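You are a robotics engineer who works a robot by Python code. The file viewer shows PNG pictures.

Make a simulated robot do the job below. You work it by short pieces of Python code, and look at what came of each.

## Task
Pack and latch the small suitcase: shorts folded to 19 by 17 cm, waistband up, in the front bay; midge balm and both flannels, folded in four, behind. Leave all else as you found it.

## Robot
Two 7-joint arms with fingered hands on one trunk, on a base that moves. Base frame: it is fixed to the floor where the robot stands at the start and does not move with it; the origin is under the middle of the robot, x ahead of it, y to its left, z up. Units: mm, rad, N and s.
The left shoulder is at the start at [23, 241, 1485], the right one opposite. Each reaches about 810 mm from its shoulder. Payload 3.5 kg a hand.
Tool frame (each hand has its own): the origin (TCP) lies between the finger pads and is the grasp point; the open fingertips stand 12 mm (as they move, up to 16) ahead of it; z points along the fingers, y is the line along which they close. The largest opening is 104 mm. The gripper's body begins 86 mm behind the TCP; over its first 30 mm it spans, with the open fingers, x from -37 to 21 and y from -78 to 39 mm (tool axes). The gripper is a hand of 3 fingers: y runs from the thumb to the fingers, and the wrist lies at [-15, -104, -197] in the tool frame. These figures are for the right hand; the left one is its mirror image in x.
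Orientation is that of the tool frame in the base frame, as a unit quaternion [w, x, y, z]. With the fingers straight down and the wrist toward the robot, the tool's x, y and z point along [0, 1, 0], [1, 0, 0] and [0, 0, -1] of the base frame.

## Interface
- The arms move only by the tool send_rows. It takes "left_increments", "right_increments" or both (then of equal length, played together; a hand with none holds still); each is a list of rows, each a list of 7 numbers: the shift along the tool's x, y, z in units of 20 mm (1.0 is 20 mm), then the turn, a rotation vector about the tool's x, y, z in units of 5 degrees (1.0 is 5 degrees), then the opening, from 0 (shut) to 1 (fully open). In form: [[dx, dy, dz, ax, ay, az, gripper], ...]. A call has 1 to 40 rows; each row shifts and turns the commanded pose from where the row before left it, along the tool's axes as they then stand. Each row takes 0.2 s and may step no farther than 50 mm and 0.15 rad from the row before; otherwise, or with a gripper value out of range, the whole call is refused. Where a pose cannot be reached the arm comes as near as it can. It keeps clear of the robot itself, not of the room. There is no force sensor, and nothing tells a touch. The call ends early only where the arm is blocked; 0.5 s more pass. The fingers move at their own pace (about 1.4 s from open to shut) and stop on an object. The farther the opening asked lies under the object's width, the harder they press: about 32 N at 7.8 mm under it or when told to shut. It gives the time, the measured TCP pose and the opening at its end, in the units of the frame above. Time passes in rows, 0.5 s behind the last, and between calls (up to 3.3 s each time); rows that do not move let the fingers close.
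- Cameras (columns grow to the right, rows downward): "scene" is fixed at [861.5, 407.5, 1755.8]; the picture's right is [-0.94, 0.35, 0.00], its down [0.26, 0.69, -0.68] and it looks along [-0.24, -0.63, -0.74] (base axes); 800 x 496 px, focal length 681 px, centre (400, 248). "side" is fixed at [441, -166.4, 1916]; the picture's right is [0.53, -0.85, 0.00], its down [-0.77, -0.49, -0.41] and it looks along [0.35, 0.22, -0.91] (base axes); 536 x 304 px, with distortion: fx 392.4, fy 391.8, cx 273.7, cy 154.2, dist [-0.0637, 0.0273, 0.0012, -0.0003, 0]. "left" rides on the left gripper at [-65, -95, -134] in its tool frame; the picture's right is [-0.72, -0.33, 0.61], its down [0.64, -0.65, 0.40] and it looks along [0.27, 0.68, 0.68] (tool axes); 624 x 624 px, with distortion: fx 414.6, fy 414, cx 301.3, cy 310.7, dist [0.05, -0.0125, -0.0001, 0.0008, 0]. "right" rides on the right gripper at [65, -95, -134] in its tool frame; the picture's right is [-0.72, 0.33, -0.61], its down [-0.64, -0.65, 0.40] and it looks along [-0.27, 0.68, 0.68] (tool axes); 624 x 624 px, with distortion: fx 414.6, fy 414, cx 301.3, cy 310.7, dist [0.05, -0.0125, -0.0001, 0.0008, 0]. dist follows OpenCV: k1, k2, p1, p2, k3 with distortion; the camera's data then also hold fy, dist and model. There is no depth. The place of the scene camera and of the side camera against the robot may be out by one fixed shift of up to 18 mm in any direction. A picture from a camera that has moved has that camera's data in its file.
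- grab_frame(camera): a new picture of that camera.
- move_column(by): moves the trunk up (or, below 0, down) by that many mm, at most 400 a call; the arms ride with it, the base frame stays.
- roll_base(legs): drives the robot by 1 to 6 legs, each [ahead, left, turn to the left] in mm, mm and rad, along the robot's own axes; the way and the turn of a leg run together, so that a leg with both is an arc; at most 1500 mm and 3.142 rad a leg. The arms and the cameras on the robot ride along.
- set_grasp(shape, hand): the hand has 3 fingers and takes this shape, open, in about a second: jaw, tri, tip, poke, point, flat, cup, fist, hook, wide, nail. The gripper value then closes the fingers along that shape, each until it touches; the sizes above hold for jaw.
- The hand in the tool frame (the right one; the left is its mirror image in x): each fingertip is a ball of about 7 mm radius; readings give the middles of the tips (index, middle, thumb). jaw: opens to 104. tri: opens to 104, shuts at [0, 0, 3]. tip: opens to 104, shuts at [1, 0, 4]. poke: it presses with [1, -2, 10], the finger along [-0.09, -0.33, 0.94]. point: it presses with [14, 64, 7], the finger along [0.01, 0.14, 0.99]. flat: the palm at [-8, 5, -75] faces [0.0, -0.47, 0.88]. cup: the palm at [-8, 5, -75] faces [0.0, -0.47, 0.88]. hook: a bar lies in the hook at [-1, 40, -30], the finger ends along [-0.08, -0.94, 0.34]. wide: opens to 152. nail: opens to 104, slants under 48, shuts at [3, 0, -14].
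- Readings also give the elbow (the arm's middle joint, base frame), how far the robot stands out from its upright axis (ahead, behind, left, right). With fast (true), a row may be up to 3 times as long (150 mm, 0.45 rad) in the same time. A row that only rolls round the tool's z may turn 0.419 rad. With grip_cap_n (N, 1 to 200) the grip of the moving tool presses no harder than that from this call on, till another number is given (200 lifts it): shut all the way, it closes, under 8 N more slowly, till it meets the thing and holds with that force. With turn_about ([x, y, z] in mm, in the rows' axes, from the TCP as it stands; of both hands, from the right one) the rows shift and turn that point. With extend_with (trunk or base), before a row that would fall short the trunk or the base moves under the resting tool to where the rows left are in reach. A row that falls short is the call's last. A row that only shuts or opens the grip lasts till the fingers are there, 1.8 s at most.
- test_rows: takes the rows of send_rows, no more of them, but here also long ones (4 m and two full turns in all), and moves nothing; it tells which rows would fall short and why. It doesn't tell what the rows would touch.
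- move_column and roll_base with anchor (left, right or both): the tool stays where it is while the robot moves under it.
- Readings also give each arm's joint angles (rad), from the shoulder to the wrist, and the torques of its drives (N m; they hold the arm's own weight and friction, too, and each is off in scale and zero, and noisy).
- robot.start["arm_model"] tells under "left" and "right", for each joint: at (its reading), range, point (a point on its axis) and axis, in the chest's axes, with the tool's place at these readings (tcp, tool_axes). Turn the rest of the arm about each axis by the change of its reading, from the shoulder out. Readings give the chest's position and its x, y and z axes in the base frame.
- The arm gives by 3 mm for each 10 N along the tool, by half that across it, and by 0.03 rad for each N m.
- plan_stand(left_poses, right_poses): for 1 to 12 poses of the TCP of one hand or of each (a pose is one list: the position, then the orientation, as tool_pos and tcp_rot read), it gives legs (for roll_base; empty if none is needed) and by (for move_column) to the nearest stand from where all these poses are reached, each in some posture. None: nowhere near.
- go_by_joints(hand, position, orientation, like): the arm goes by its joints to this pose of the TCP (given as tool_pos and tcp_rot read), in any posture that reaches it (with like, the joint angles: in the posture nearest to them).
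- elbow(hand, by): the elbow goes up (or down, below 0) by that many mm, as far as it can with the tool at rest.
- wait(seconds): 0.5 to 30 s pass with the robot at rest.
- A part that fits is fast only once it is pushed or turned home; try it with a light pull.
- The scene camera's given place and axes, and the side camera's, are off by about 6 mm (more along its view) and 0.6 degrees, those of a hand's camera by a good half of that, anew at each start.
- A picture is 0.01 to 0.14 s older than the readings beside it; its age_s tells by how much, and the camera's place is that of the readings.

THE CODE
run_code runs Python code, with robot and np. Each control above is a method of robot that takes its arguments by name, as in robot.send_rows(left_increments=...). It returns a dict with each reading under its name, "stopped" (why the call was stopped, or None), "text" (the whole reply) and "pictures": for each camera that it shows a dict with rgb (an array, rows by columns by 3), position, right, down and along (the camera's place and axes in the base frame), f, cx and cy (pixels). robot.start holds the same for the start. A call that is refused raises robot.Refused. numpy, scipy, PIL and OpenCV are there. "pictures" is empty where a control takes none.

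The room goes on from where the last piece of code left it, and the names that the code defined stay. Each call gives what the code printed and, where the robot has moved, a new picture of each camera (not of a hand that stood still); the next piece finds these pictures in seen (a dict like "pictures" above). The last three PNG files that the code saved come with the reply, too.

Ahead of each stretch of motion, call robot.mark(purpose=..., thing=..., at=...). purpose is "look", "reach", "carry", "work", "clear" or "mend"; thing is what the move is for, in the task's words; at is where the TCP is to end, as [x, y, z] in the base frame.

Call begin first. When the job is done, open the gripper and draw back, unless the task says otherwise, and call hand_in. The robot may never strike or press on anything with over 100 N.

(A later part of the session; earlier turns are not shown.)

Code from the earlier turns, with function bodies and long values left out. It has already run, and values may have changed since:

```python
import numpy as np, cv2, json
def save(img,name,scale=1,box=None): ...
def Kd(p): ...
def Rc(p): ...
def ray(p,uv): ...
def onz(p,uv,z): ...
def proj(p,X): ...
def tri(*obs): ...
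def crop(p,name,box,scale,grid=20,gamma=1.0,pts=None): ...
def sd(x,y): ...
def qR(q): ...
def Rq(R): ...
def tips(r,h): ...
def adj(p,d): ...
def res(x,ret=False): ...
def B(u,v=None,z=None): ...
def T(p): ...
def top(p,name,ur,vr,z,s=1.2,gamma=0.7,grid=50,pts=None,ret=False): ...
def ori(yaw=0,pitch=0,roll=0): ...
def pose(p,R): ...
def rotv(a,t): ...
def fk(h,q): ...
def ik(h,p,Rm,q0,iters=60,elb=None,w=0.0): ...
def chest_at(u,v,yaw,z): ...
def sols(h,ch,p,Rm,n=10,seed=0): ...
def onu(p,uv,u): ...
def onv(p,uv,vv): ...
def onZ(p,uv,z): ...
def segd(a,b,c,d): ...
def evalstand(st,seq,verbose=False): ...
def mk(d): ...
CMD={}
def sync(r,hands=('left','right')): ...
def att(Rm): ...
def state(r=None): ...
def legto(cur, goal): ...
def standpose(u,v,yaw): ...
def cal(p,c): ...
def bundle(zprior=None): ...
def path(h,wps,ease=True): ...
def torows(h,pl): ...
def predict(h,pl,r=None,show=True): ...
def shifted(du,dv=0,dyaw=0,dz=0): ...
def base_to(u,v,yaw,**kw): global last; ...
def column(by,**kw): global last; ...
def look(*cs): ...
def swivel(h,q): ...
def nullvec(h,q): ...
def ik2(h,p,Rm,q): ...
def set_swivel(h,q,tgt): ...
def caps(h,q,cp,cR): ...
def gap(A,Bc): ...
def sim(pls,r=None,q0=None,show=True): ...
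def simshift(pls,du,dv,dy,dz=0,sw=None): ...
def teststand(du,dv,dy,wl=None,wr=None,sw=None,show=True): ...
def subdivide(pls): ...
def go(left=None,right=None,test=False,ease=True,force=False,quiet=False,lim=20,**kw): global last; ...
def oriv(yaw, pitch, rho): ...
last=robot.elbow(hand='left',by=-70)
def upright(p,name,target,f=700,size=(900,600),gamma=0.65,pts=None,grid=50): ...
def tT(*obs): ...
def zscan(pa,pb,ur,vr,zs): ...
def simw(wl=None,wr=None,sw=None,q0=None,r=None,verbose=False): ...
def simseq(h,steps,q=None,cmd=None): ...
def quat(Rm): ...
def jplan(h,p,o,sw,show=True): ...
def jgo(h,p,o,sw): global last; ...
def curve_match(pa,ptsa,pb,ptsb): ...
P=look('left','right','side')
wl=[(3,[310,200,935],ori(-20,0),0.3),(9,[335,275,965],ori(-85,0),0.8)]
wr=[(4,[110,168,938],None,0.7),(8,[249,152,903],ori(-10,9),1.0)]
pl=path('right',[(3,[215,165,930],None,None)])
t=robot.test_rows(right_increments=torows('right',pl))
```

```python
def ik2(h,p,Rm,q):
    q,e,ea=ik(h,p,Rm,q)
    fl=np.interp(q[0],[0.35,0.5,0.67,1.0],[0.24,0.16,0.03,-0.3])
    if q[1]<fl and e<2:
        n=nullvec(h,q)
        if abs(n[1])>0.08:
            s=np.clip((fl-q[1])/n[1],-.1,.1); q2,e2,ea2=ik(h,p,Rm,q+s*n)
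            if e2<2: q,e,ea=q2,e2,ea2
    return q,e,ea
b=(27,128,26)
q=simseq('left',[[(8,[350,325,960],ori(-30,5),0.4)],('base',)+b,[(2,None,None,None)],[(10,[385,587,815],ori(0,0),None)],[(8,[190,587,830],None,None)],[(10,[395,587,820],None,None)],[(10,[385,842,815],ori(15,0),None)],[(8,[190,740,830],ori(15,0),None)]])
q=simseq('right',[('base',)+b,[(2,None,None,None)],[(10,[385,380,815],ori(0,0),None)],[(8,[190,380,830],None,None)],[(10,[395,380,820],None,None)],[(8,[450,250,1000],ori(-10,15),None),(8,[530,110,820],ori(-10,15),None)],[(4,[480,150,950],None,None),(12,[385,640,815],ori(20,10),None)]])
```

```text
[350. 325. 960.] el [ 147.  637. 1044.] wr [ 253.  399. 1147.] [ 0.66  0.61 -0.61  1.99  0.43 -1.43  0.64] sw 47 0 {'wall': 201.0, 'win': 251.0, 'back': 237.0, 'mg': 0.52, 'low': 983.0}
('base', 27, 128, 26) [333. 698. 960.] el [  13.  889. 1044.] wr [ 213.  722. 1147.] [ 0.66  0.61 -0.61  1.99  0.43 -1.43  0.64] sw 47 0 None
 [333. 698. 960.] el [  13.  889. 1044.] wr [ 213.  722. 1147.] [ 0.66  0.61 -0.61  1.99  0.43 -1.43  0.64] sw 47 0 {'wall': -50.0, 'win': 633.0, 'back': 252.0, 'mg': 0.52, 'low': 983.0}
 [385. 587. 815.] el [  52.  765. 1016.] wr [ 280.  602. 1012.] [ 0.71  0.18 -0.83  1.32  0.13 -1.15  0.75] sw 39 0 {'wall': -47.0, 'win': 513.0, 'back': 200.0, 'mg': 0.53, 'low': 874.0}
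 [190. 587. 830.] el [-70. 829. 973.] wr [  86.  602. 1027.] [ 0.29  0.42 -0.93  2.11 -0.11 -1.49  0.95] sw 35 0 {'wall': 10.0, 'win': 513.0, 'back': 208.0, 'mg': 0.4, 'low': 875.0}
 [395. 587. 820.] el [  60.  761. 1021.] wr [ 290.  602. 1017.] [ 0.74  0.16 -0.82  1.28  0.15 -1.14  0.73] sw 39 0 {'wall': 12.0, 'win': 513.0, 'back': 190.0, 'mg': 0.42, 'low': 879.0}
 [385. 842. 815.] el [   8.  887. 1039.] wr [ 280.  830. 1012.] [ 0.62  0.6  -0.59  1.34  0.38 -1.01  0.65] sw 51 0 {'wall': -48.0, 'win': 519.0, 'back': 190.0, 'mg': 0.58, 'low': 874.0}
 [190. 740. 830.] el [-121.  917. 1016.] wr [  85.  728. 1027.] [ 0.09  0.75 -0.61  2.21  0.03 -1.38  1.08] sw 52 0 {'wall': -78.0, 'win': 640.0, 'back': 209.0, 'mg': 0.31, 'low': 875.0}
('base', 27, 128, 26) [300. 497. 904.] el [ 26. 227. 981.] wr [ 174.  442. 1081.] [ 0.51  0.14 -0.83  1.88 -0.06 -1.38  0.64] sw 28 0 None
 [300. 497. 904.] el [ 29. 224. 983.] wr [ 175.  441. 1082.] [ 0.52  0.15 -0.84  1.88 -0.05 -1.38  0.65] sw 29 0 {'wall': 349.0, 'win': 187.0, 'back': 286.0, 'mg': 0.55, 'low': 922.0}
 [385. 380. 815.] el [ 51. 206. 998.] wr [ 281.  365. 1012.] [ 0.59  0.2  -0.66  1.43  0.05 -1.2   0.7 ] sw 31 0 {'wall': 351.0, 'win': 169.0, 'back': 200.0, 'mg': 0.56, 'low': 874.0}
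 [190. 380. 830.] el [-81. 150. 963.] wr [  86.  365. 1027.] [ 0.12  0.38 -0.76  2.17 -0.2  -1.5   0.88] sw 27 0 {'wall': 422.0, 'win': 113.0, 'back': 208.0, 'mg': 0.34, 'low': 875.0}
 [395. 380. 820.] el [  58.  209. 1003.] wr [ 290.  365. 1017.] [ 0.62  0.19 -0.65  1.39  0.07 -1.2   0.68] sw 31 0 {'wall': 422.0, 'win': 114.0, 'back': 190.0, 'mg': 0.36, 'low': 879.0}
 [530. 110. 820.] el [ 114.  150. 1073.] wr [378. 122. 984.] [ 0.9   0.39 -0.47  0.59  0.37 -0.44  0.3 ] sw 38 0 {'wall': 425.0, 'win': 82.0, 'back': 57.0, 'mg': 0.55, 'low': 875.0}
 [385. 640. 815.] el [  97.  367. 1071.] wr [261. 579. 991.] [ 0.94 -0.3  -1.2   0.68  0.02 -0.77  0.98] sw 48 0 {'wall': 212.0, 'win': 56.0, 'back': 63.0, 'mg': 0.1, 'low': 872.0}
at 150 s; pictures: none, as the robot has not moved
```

```python
ql,Rl=jplan('left',[335,300,950],(-28,5),16)
keepL=list(CMD['left']); CMD['left']=[B([335,300,950]),Rl,0.4]
q=simseq('left',[('base',)+b,[(2,None,None,None)],[(10,[385,587,815],ori(0,0),None)],[(8,[190,587,830],None,None)],[(10,[395,587,820],None,None)],[(10,[385,842,815],ori(15,0),None)],[(8,[200,740,830],ori(15,0),None)]],q=ql)
CMD['left']=keepL
```

```text
q [ 0.46  0.18 -0.32  1.99  0.1  -1.57  0.3 ] 0.0
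  tcp [332. 270. 965.] el [ 187.  599. 1080.] wr [ 334.  376. 1162.] cam [ 256.  356. 1099.]
  tcp [328. 263. 958.] el [ 174.  588. 1060.] wr [ 315.  366. 1156.] cam [ 240.  339. 1091.]
  tcp [326. 260. 954.] el [ 159.  578. 1042.] wr [ 296.  360. 1151.] cam [ 227.  324. 1085.]
  tcp [327. 261. 952.] el [ 142.  568. 1024.] wr [ 279.  358. 1148.] cam [ 217.  311. 1081.]
  tcp [329. 268. 951.] el [ 123.  559. 1008.] wr [ 263.  359. 1144.] cam [ 211.  301. 1078.]
  tcp [332. 280. 951.] el [102. 551. 994.] wr [ 249.  363. 1141.] cam [ 209.  294. 1076.]
  tcp [335. 300. 950.] el [ 80. 543. 981.] wr [ 235.  370. 1137.] cam [ 211.  293. 1075.]
('base', 27, 128, 26) [330. 669. 950.] el [ -5. 775. 981.] wr [ 210.  688. 1137.] [ 0.46  0.18 -0.32  1.99  0.1  -1.57  0.3 ] sw 18 0 None
 [330. 669. 950.] el [ -5. 775. 981.] wr [ 210.  688. 1137.] [ 0.46  0.18 -0.32  1.99  0.1  -1.57  0.3 ] sw 18 0 {'wall': 64.0, 'win': 599.0, 'back': 255.0, 'mg': 0.44, 'low': 920.0}
 [385. 587. 815.] el [ 35. 736. 999.] wr [ 280.  602. 1012.] [ 0.62  0.07 -0.62  1.32  0.01 -1.16  0.58] sw 25 0 {'wall': 65.0, 'win': 513.0, 'back': 200.0, 'mg': 0.45, 'low': 874.0}
 [190. 587. 830.] el [-101.  799.  958.] wr [  86.  602. 1027.] [ 0.16  0.32 -0.78  2.11 -0.18 -1.47  0.78] sw 24 0 {'wall': 40.0, 'win': 513.0, 'back': 209.0, 'mg': 0.4, 'low': 875.0}
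 [395. 587. 820.] el [  47.  741. 1009.] wr [ 290.  602. 1017.] [ 0.67  0.09 -0.67  1.28  0.06 -1.15  0.62] sw 29 0 {'wall': 41.0, 'win': 513.0, 'back': 190.0, 'mg': 0.42, 'low': 879.0}
 [385. 842. 815.] el [   3.  865. 1020.] wr [ 280.  830. 1012.] [ 0.56  0.5  -0.41  1.34  0.31 -1.05  0.52] sw 40 0 {'wall': -26.0, 'win': 519.0, 'back': 190.0, 'mg': 0.51, 'low': 874.0}
 [200. 740. 830.] el [-139.  875.  987.] wr [  95.  728. 1027.] [ 0.01  0.57 -0.43  2.18 -0.01 -1.38  0.86] sw 39 0 {'wall': -40.0, 'win': 640.0, 'back': 209.0, 'mg': 0.34, 'low': 875.0}
at 150 s; pictures: none, as the robot has not moved
```

```python
robot.mark(purpose='reach',thing='purple flannel',at=B([385,587,815]).tolist())
jgo('left',[335,300,950],(-28,5),16)
last=robot.send_rows(left_increments=[[0,0,0,0,0,0,0.4]]*2,right_increments=[[0,0,0,0,0,0,0.4]]*2); sync(last); CMD['left'][2]=CMD['right'][2]=0.4; state()
if not last['stopped']: base_to(-175,480,3)
P=look('left','right','side')
top(P['right'],'a.png',(330,640),(330,900),804,s=1.7,gamma=0.6); top(P['left'],'b.png',(330,640),(330,900),804,s=1.7,gamma=0.6)
```

```text
t 153.0 stopped None base [-202.55  351.71] yaw -23.2 chest z 1251.5 out [587.0, 240.0, 348.0, 330.0]
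  left [334.1 300.7 950.7] cmd [334.1 300.7 950.7] att [-28.    5.   -0.1] w 82.2 el [ 80. 542. 981.] q [ 0.46  0.18 -0.31  1.99  0.1  -1.57  0.3 ]
     tips [[374.6, 271.9, 950.4], [383.2, 287.0, 950.9], [290.6, 323.6, 943.1]]
  right [232.  158.1 904.4] cmd [232.4 158.5 904.4] att [-8.6  9.4  0.2] w 96.7 el [-133.   33.  982.] q [ 0.5   0.14 -0.83  1.89 -0.06 -1.38  0.64]
     tips [[289.3, 155.9, 910.6], [289.0, 138.6, 910.0], [174.5, 167.0, 892.4]]
t 154.8 stopped None base [-202.55  351.71] yaw -23.2 chest z 1251.5 out [577.0, 240.0, 348.0, 330.0]
  left [333.9 300.5 950.6] cmd [333.9 300.5 950.6] att [-28.    5.   -0.1] w 42.4 el [ 80. 542. 981.] q [ 0.46  0.18 -0.31  2.    0.1  -1.57  0.3 ]
     tips [[356.5, 281.4, 948.9], [364.9, 296.8, 949.0], [308.2, 313.9, 945.6]]
  right [232.  158.2 904.4] cmd [232.  158.2 904.4] att [-8.6  9.4  0.2] w 42.0 el [-133.   33.  982.] q [ 0.5   0.14 -0.83  1.89 -0.06 -1.38  0.64]
     tips [[260.8, 159.5, 905.5], [258.6, 143.0, 905.5], [204.5, 162.4, 896.3]]
t 156.9 stopped None base [-176.61  477.32] yaw 3.4 chest z 1252.0 out [578.0, 240.0, 347.0, 330.0]
  left [328.9 674.4 950. ] cmd [328.9 674.4 950. ] att [-1.3  4.8  0.1] w 42.3 el [ -7. 779. 980.] q [ 0.46  0.18 -0.31  1.99  0.1  -1.57  0.3 ]
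     tips [[357.7, 667.4, 948.2], [358.3, 685.0, 948.4], [299.9, 674.7, 945.0]]
  right [300.  502.3 903.7] cmd [300.  502.3 903.7] att [18.1  9.4  0.1] w 42.0 el [ 30. 227. 980.] q [ 0.5   0.15 -0.83  1.89 -0.06 -1.38  0.64]
     tips [[325.2, 516.4, 904.7], [330.7, 500.6, 904.8], [273.5, 493.6, 895.6]]
at 157 s; pictures: scene, right, left, side, a.png, b.png
```

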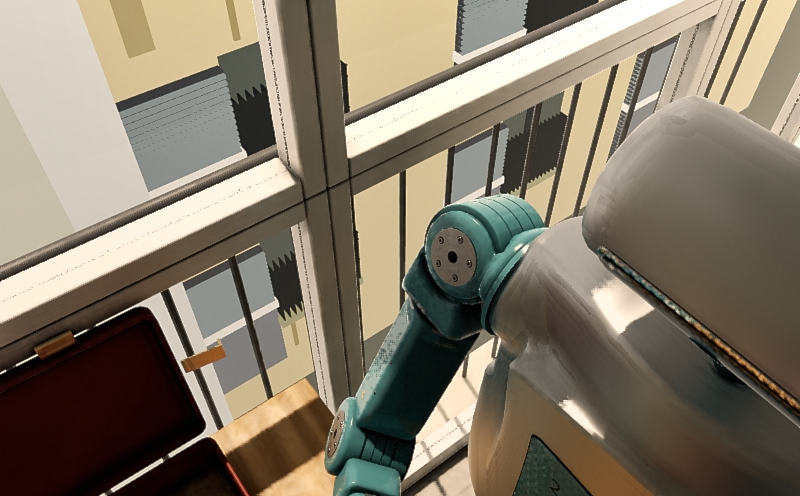

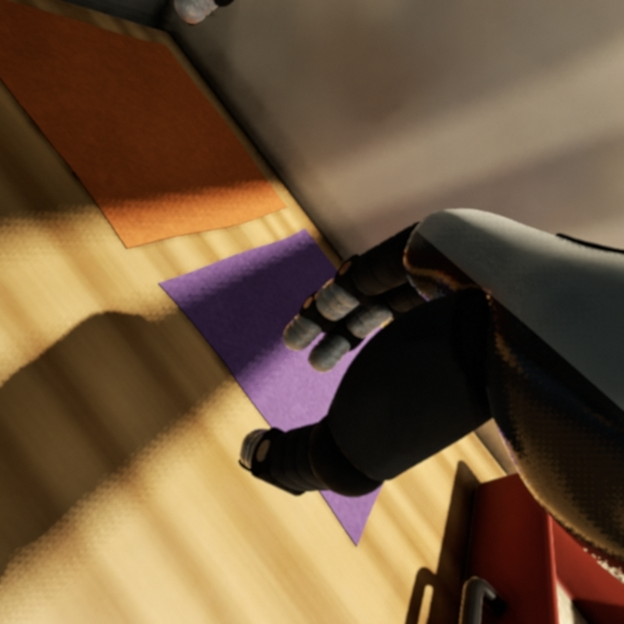

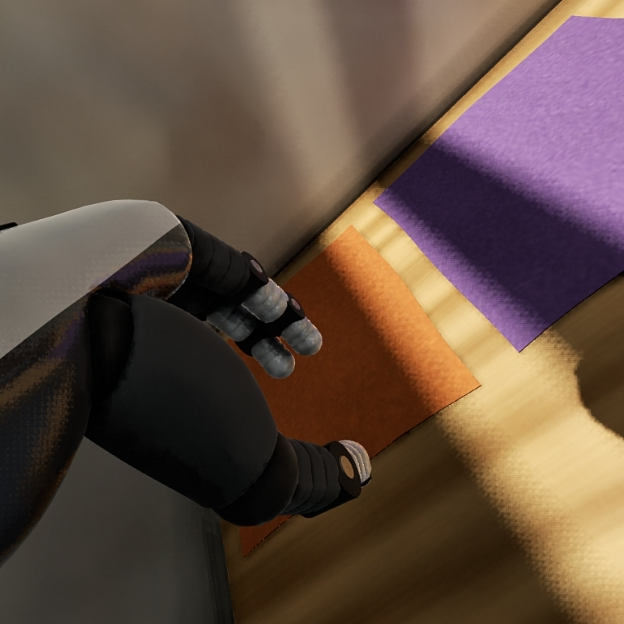

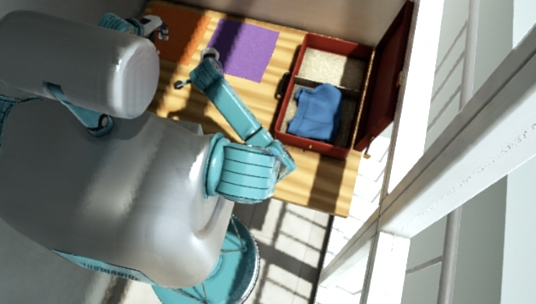

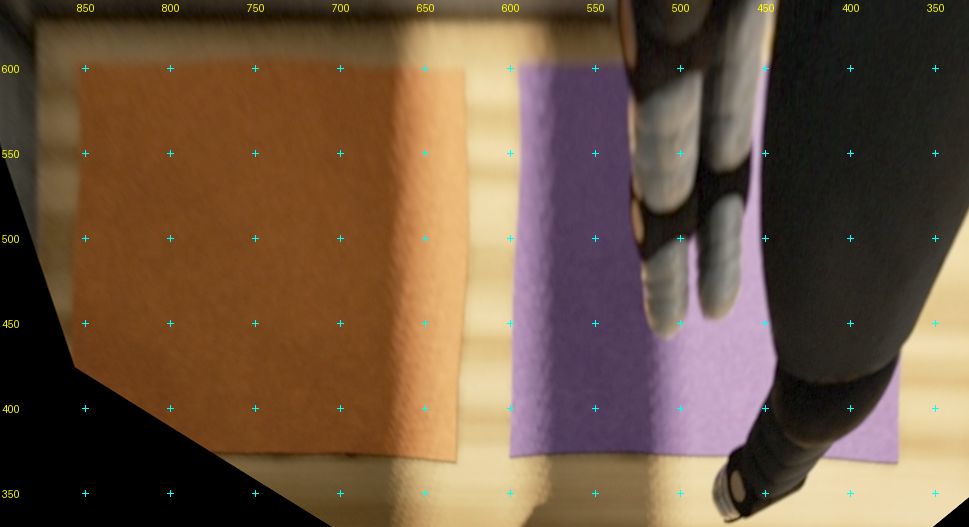

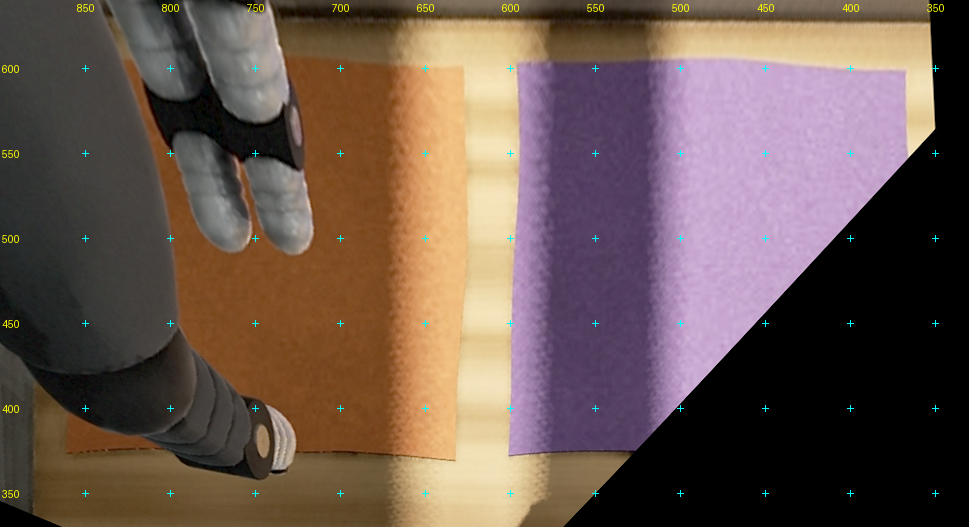

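```python
robot.mark(purpose='reach',thing='purple flannel',at=B([382,578,812]).tolist())
go([(7,[380,580,850],ori(0,0),0.33),(4,[383,578,811.5],None,None)],[(7,[376,397,850],ori(0,0),0.33),(4,[380,394,811.5],None,None)])
robot.mark(purpose='work',thing='purple flannel',at=B([395,578,820]).tolist())
go([(1,None,None,0.0),(3,None,None,None),(3,[365,578,835],None,None)],[(1,None,None,0.0),(3,None,None,None),(3,[362,394,835],None,None)],grip_cap_n=15)
P=look('left','right','side')
UL=upright(P['left'],'a.png',[400,500,820],f=500,size=(900,600),gamma=0.6); UR=upright(P['right'],'b.png',[400,470,820],f=500,size=(900,600),gamma=0.6)
```

```text
every row is in reach
 sim {'wall': 62.0, 'win': 168.0, 'back': 202.0, 'gap': -13.0, 'mg': 0.45, 'low': 871.0}
    left end el [  37.  735. 1002.] wr [ 278.  593. 1009.] [ 0.63  0.06 -0.67  1.29  0.01 -1.15  0.62] swivel 26.0
    right end el [ 49. 215. 993.] wr [ 276.  379. 1009.] [ 0.56  0.18 -0.65  1.45  0.01 -1.22  0.71] swivel 30.0
Traceback (most recent call last):
  File "code117", line 2, in <module>
    go([(7,[380,580,850],ori(0,0),0.33),(4,[383,578,811.5],None,None)],[(7,[376,397,850],ori(0,0),0.33),(4,[380,394,811.5],None,None)])
    ~~^^^^^^^^^^^^^^^^^^^^^^^^^^^^^^^^^^^^^^^^^^^^^^^^^^^^^^^^^^^^^^^^^^^^^^^^^^^^^^^^^^^^^^^^^^^^^^^^^^^^^^^^^^^^^^^^^^^^^^^^^^^^^^^^^
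  File "code65", line 27, in go
    if not ((ok and safe) or force): raise RuntimeError('NOT SENT')
                                     ^^^^^^^^^^^^^^^^^^^^^^^^^^^^^^
RuntimeError: NOT SENT
at 157 s; pictures: scene, side
```

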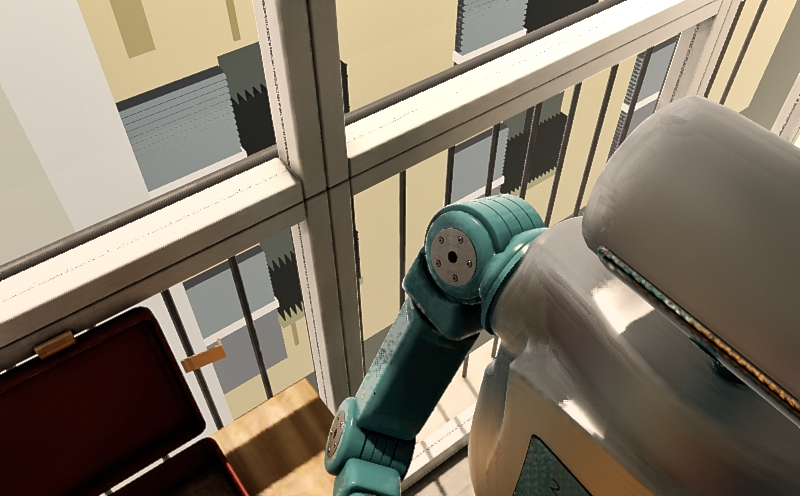

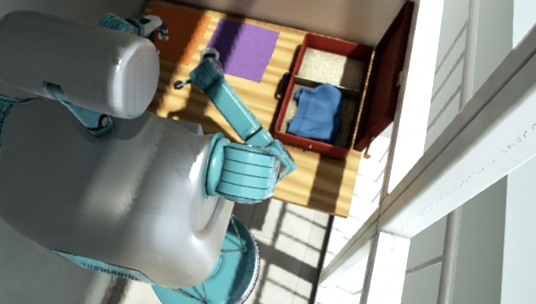

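```python
oL=ori(-18,0); oR=ori(18,0)
robot.mark(purpose='reach',thing='purple flannel',at=B([383,579,812]).tolist())
go([(7,[380,581,850],oL,0.34),(4,[383,579,811.5],None,None)],[(7,[376,396,850],oR,0.34),(4,[380,393,811.5],None,None)])
robot.mark(purpose='work',thing='purple flannel',at=B([395,579,820]).tolist())
go([(1,None,None,0.0),(3,None,None,None),(3,[365,579,835],None,None)],[(1,None,None,0.0),(3,None,None,None),(3,[362,393,835],None,None)],grip_cap_n=15)
P=look('left','right','side')
UL=upright(P['left'],'a.png',[400,500,820],f=500,size=(900,600),gamma=0.6); UR=upright(P['right'],'b.png',[400,470,820],f=500,size=(900,600),gamma=0.6)
```

```text
t 159.4 stopped None base [-176.62  477.63] yaw 3.4 chest z 1252.5 out [629.0, 240.0, 347.0, 388.0]
  left [383.  579.5 811.5] cmd [383.  579.  811.5] att [-17.8  -0.1   0.1] w 35.6 el [  46.  767. 1013.] q [ 0.69  0.17 -0.74  1.29  0.32 -1.03  0.31]
     tips [[404.5, 566.2, 807.3], [409.0, 583.4, 807.3], [358.3, 587.3, 809.1]]
  right [380.5 393.7 812.4] cmd [380.  393.  811.5] att [18.1  0.1  0.1] w 36.5 el [  59.  183. 1008.] q [ 0.61  0.3  -0.72  1.44  0.3  -1.07  0.42]
     tips [[401.3, 406.9, 808.4], [406.8, 390.4, 809.5], [356.7, 386.2, 809.2]]
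t 162.2 stopped None base [-176.52  477.6 ] yaw 3.4 chest z 1252.3 out [594.0, 240.0, 358.0, 398.0]
  left [365.7 581.2 835.3] cmd [365. 579. 835.] att [-17.8  -0.1   0.1] w 0.0 el [  35.  778. 1006.] q [ 0.65  0.21 -0.73  1.46  0.31 -1.14  0.35]
     tips [[366.8, 574.6, 830.7], [369.5, 590.7, 831.4], [363.5, 583.0, 832.4]]
  right [361.5 392.8 833.3] cmd [362. 393. 835.] att [18.  -0.1  0.1] w 0.0 el [  52.  170. 1004.] q [ 0.58  0.34 -0.71  1.59  0.3  -1.17  0.46]
     tips [[362.7, 400.1, 829.3], [365.4, 383.0, 830.0], [356.3, 390.7, 830.0]]
at 162 s; pictures: scene, right, left, side, a.png, b.png
```

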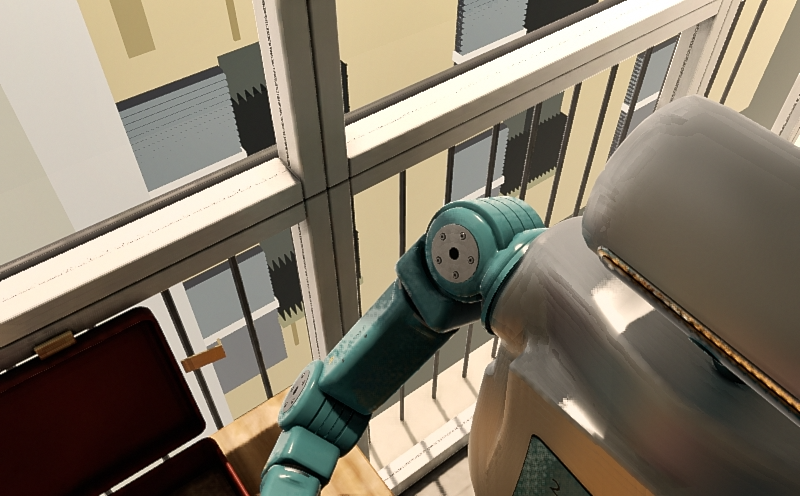

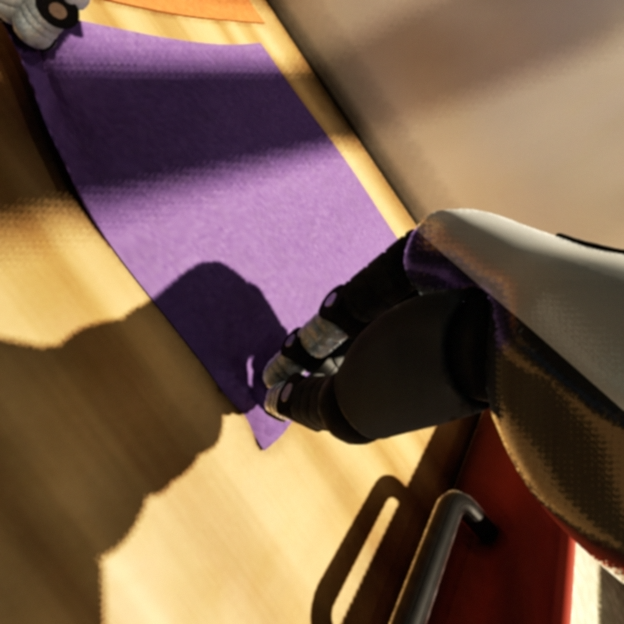

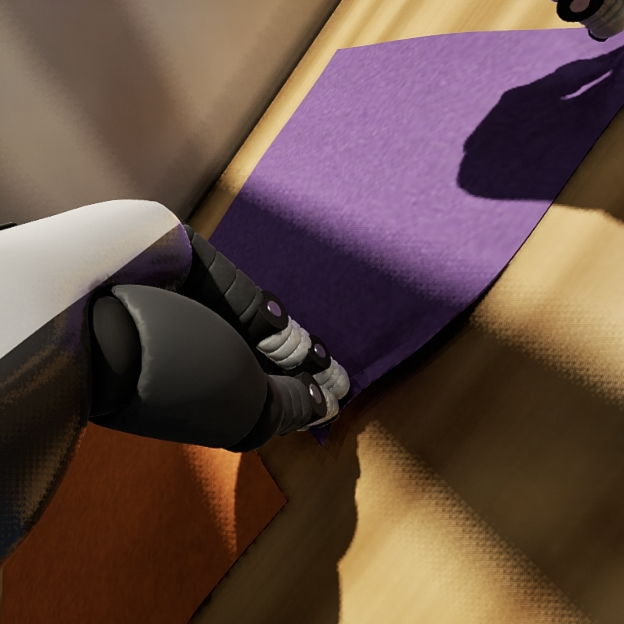

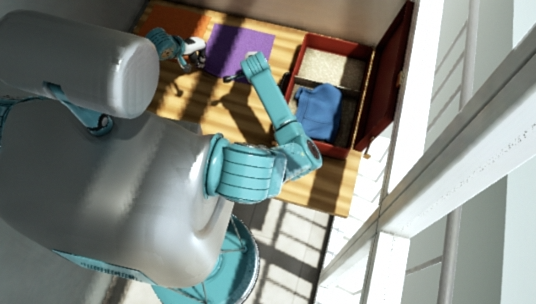

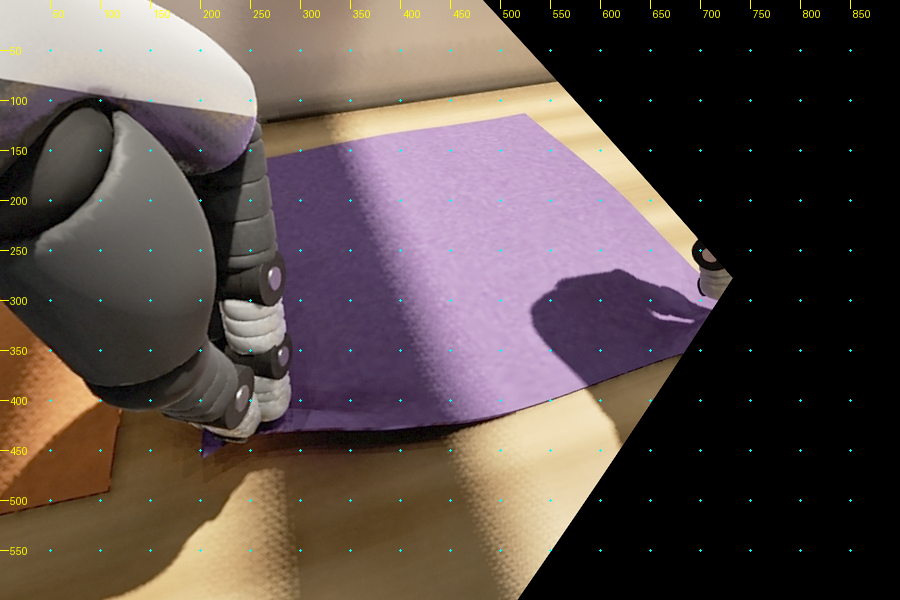

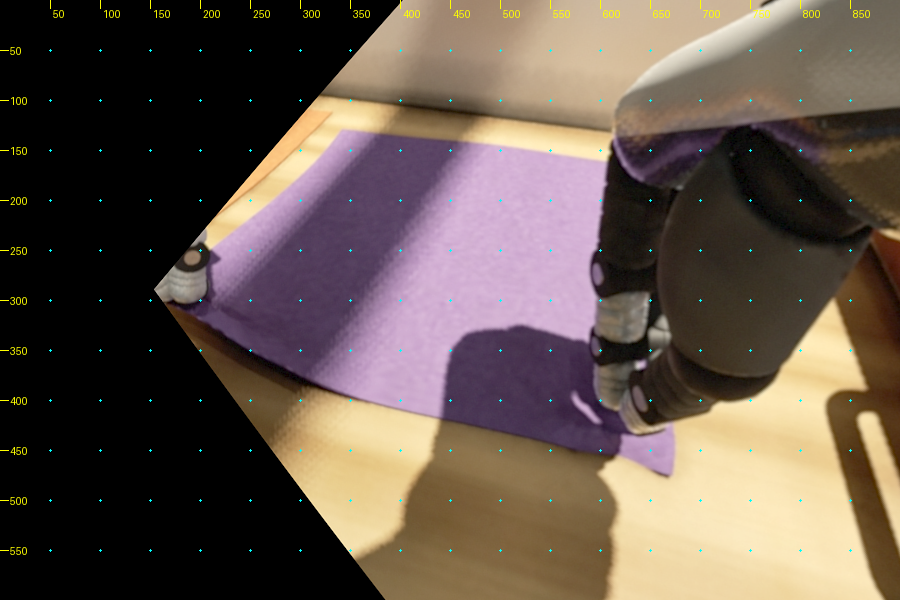

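```python
U2=upright(P['left'],'a.png',[365,583,826],f=1800,size=(800,600),gamma=0.45,grid=100)
top(P['right'],'b.png',(300,460),(340,500),804,s=5,gamma=0.6,grid=20)
print(T(P['right']['position']))
print(onZ(UR,(670,476),804),onZ(UR,(400,410),804),onZ(UR,(342,130),804),onZ(UL,(525,114),804))
print(last['right_joint torques'],last['left_joint torques'],last['right_fingertips'],last['left_fingertips'])
```

```text
[248.25 425.52 970.96]
[351.53 374.79 804.  ] [350.48 475.96 804.  ] [570.7  604.57 804.  ] [578.23 378.93 804.  ]
[9.88, -0.04, 3.47, 4.83, -0.06, 0.44, 0.05] [11.37, -1.66, 2.91, 3.94, -0.05, 0.59, 0.07] [[6.6, 3.4, 4.0], [-10.5, 0.7, 3.3], [-0.4, -5.6, 3.3]] [[-5.9, 3.0, 4.6], [10.2, 0.7, 3.9], [1.1, -2.7, 2.9]]
at 162 s; pictures: a.png, b.png
```

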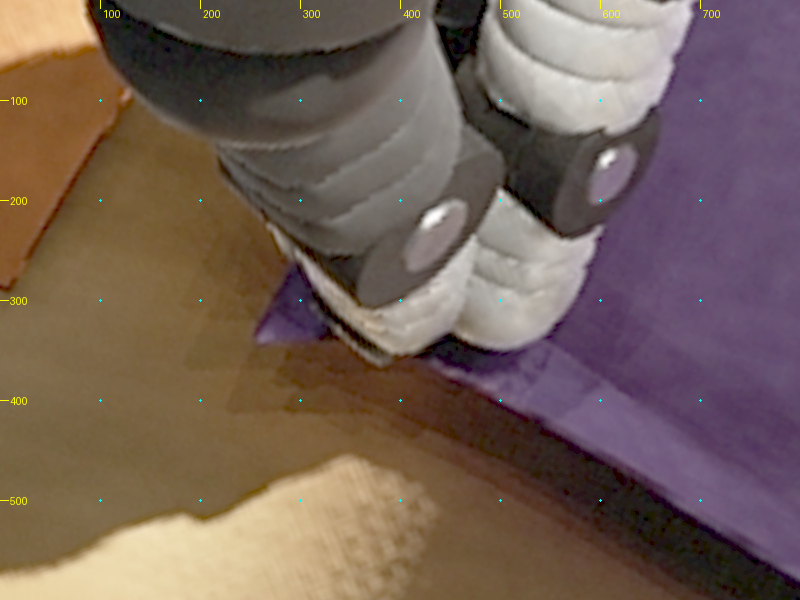

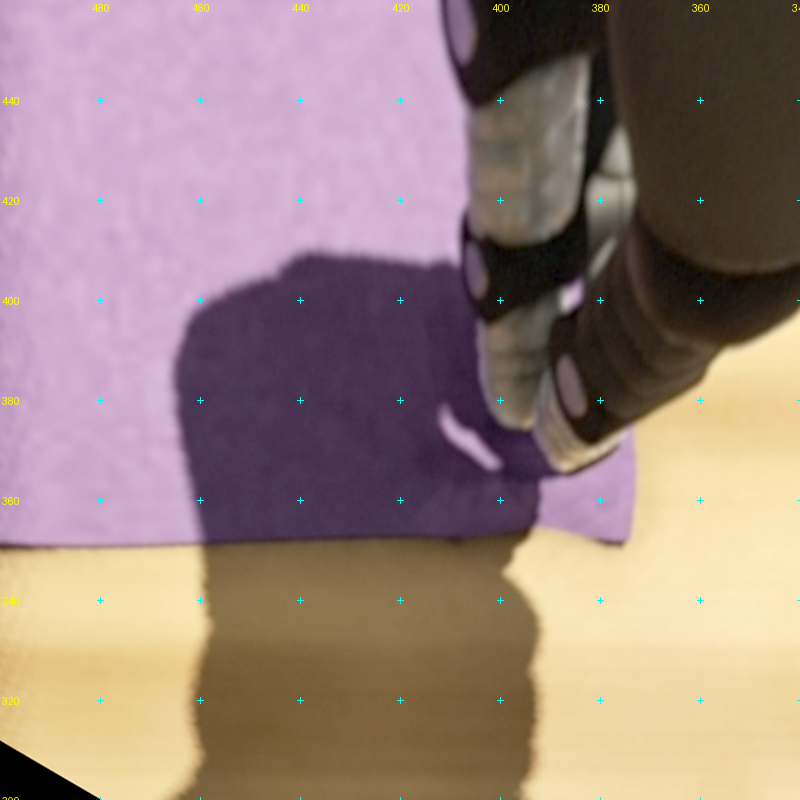

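```python
robot.mark(purpose='mend',thing='purple flannel',at=B([373,398,811]).tolist())
go([(4,[366,580,830],None,0.52)],[(4,[374,398,830],None,0.52)])
P=look('left','right')
print('L corner region'); top(P['left'],'a.png',(300,460),(500,660),804,s=4,gamma=0.5,grid=20,pts=T(tips(last,'left')))
```

```text
t 163.6 stopped None base [-176.52  477.6 ] yaw 3.4 chest z 1252.3 out [615.0, 240.0, 359.0, 388.0]
  left [366.8 581.2 829.6] cmd [366. 580. 830.] att [-17.8  -0.1   0.1] w 41.0 el [  36.  781. 1008.] q [ 0.65  0.21 -0.73  1.44  0.31 -1.12  0.34]
     tips [[394.0, 566.6, 825.1], [399.1, 582.5, 825.6], [338.0, 590.3, 826.8]]
  right [372.8 398.5 830.1] cmd [374. 398. 830.] att [18.  -0.1  0.1] w 41.9 el [  60.  185. 1007.] q [ 0.61  0.31 -0.71  1.52  0.3  -1.14  0.44]
     tips [[400.8, 413.6, 826.3], [405.8, 397.4, 826.4], [343.6, 388.9, 827.2]]
L corner region
at 164 s; pictures: scene, right, left, side, a.png
```

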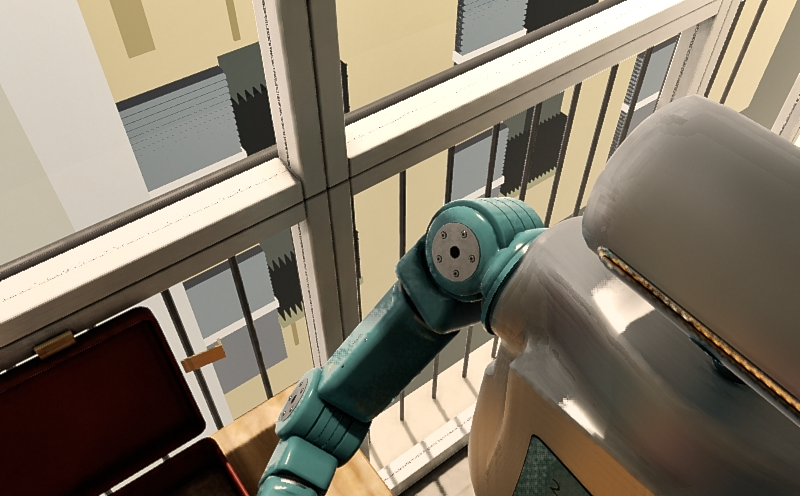

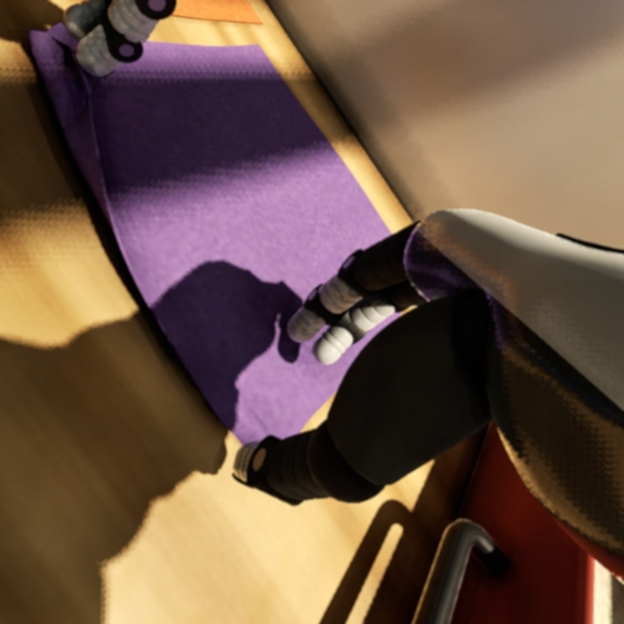

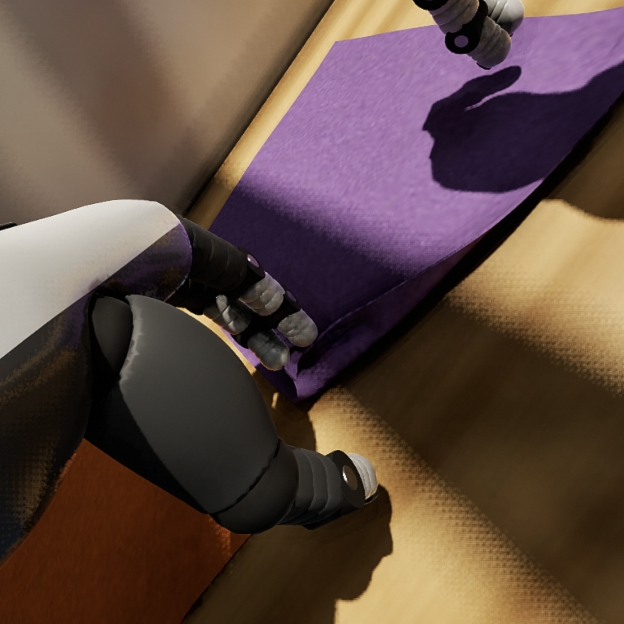

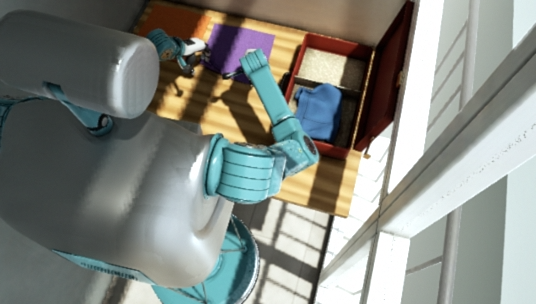

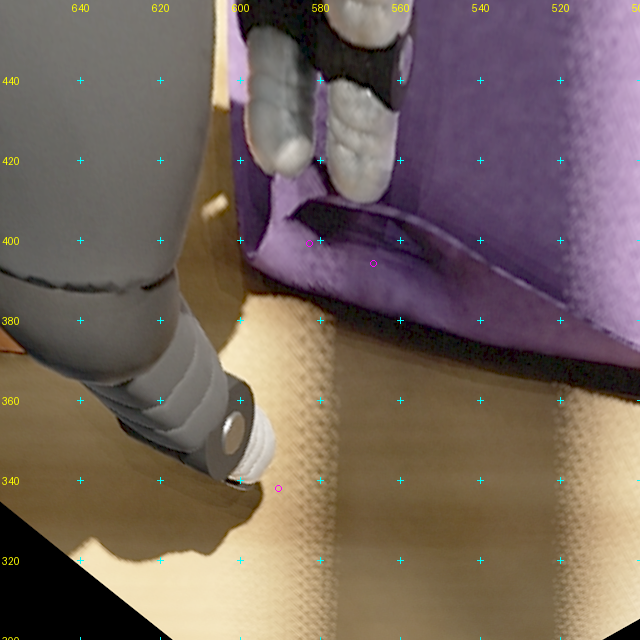

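```python
U2=upright(P['left'],'a.png',[392,580,822],f=2200,size=(900,700),gamma=0.4,grid=100)
U3=upright(P['right'],'b.png',[392,580,822],f=2600,size=(900,700),gamma=0.4,grid=100)
```

```text
at 164 s; pictures: a.png, b.png
```

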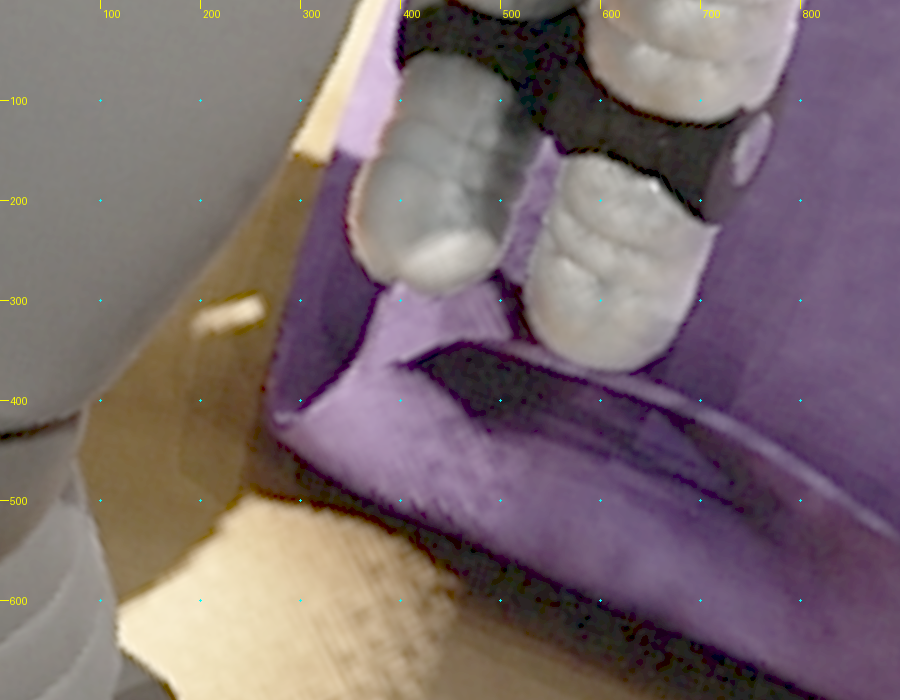

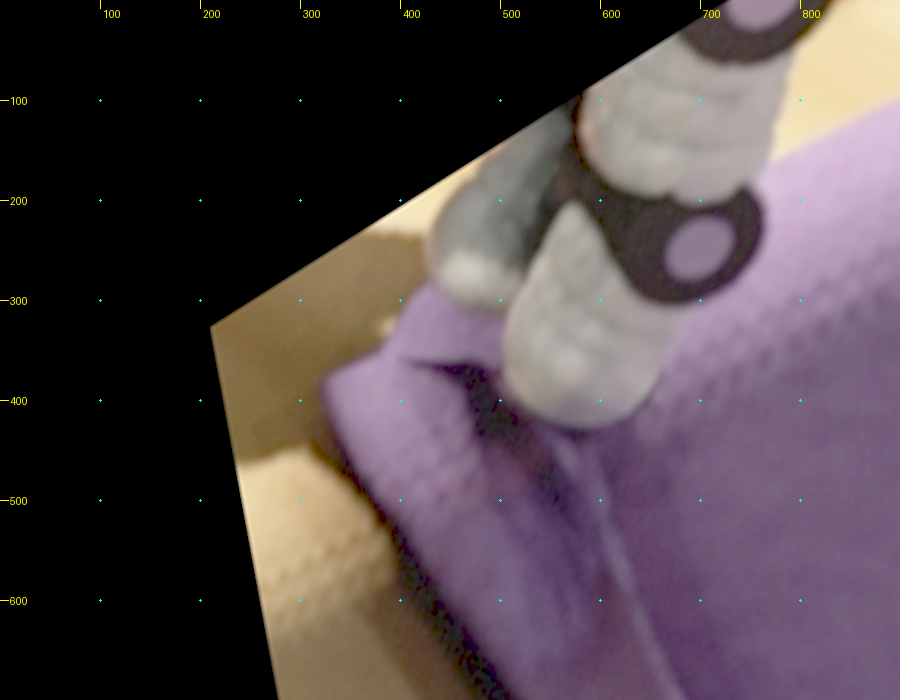

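```python
print(tT((U2,(275,425)),(U3,(325,385))),tT((U2,(398,365)),(U3,(405,360))),tT((U2,(390,288)),(U3,(432,282))))
print(T(tips(last,'left')))
top(P['right'],'a.png',(320,460),(360,640),806,s=3.5,gamma=0.5,grid=20)
```

```text
(array([389.6, 595.9, 810.3]), array([0.3, 0.3])) (array([390.6, 584.5, 819.6]), array([0.6, 0.6])) (array([395.1, 586.1, 825.2]), array([0., 0.]))
[[394.02 566.65 825.15]
 [399.13 582.55 825.57]
 [337.98 590.31 826.84]]
at 164 s; pictures: a.png
```

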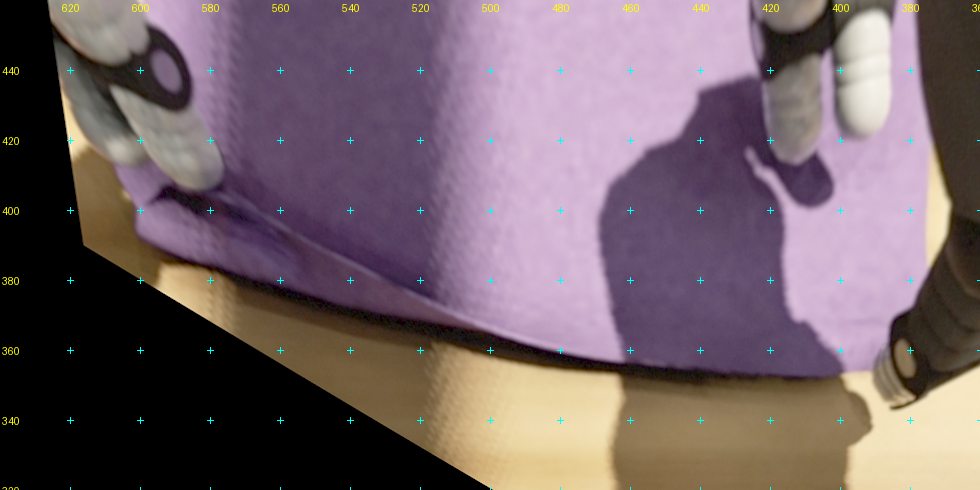

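```python
P=look('left','right')
U2=upright(P['left'],'a.png',[392,580,822],f=2200,size=(900,700),gamma=0.4,grid=100)
U3=upright(P['right'],'b.png',[392,580,822],f=2600,size=(900,700),gamma=0.4,grid=100)
```

```text
at 164 s; pictures: a.png, b.png
```

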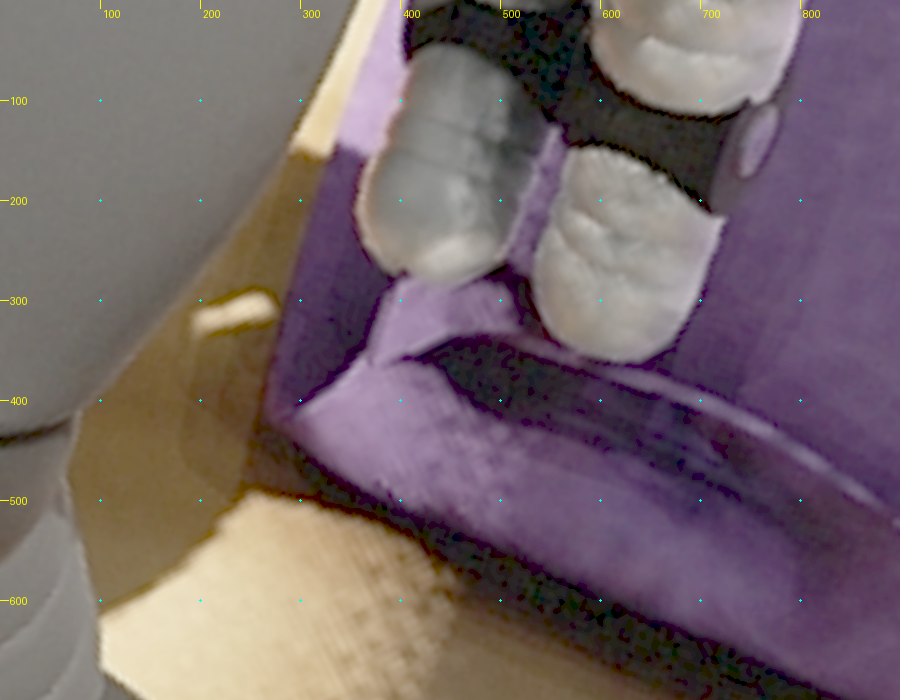

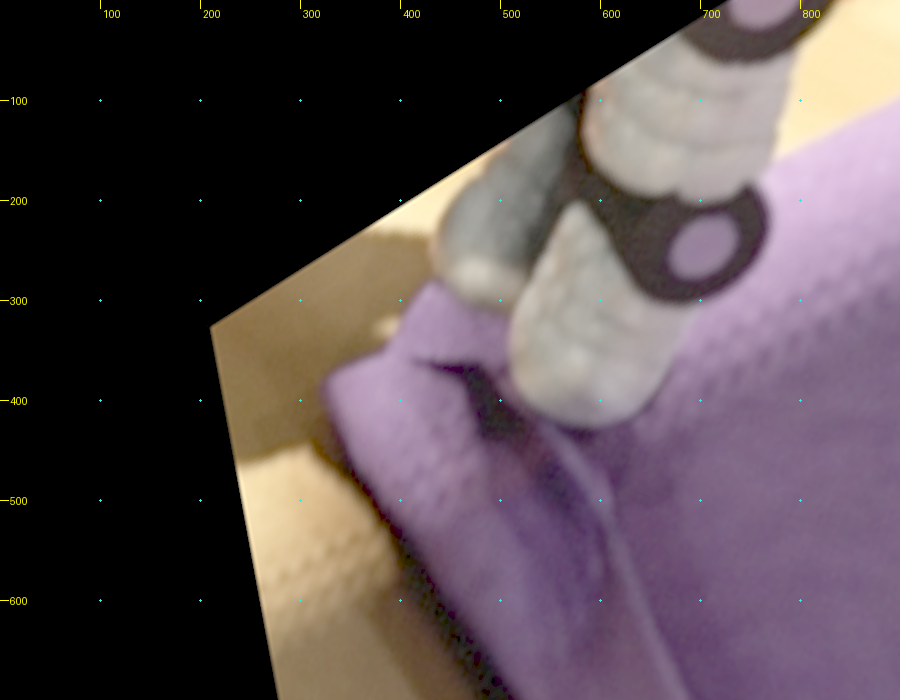

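```python
go(None,[(3,[374,398,810.5],None,None),(1,None,None,0.0),(4,None,None,None)])
go([(5,[325,600,885],None,None)],[(2,[368,398,822],None,None)])
P=look('left','right')
U2=upright(P['left'],'a.png',[370,570,840],f=700,size=(900,700),gamma=0.5,grid=100)
U3=upright(P['right'],'b.png',[368,400,815],f=1500,size=(900,700),gamma=0.5,grid=100)
```

```text
t 166.7 stopped None base [-176.52  477.6 ] yaw 3.4 chest z 1252.4 out [617.0, 240.0, 358.0, 385.0]
  left [366.8 580.7 830. ] cmd [366. 580. 830.] att [-17.6  -0.1  -0.1] w 53.5 el [  35.  778. 1007.] q [ 0.65  0.21 -0.73  1.44  0.31 -1.12  0.34]
     tips [[397.6, 564.4, 825.7], [402.3, 581.0, 825.8], [332.9, 590.7, 827.7]]
  right [374.3 400.2 813.8] cmd [374.  398.  810.5] att [18.1  0.5  0.3] w 3.3 el [  59.  184. 1003.] q [ 0.6   0.3  -0.72  1.47  0.28 -1.08  0.44]
     tips [[379.9, 408.2, 808.5], [386.1, 393.0, 810.1], [362.3, 396.5, 811.1]]
t 168.2 stopped None base [-176.52  477.6 ] yaw 3.4 chest z 1252.3 out [587.0, 240.0, 390.0, 390.0]
  left [324.7 602.6 885.3] cmd [325. 600. 885.] att [-17.6  -0.    0. ] w 53.7 el [  15.  811. 1005.] q [ 0.59  0.33 -0.69  1.78  0.34 -1.34  0.39]
     tips [[355.5, 586.3, 881.0], [360.2, 602.9, 881.2], [290.7, 612.6, 882.9]]
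  right [369.5 397.7 821.8] cmd [368. 398. 822.] att [18.  -0.1 -0.1] w 0.0 el [  52.  177. 1002.] q [ 0.59  0.31 -0.71  1.52  0.29 -1.12  0.45]
     tips [[369.3, 406.4, 818.1], [376.5, 389.7, 816.5], [360.9, 394.2, 817.6]]
at 168 s; pictures: scene, right, left, side, a.png, b.png
```

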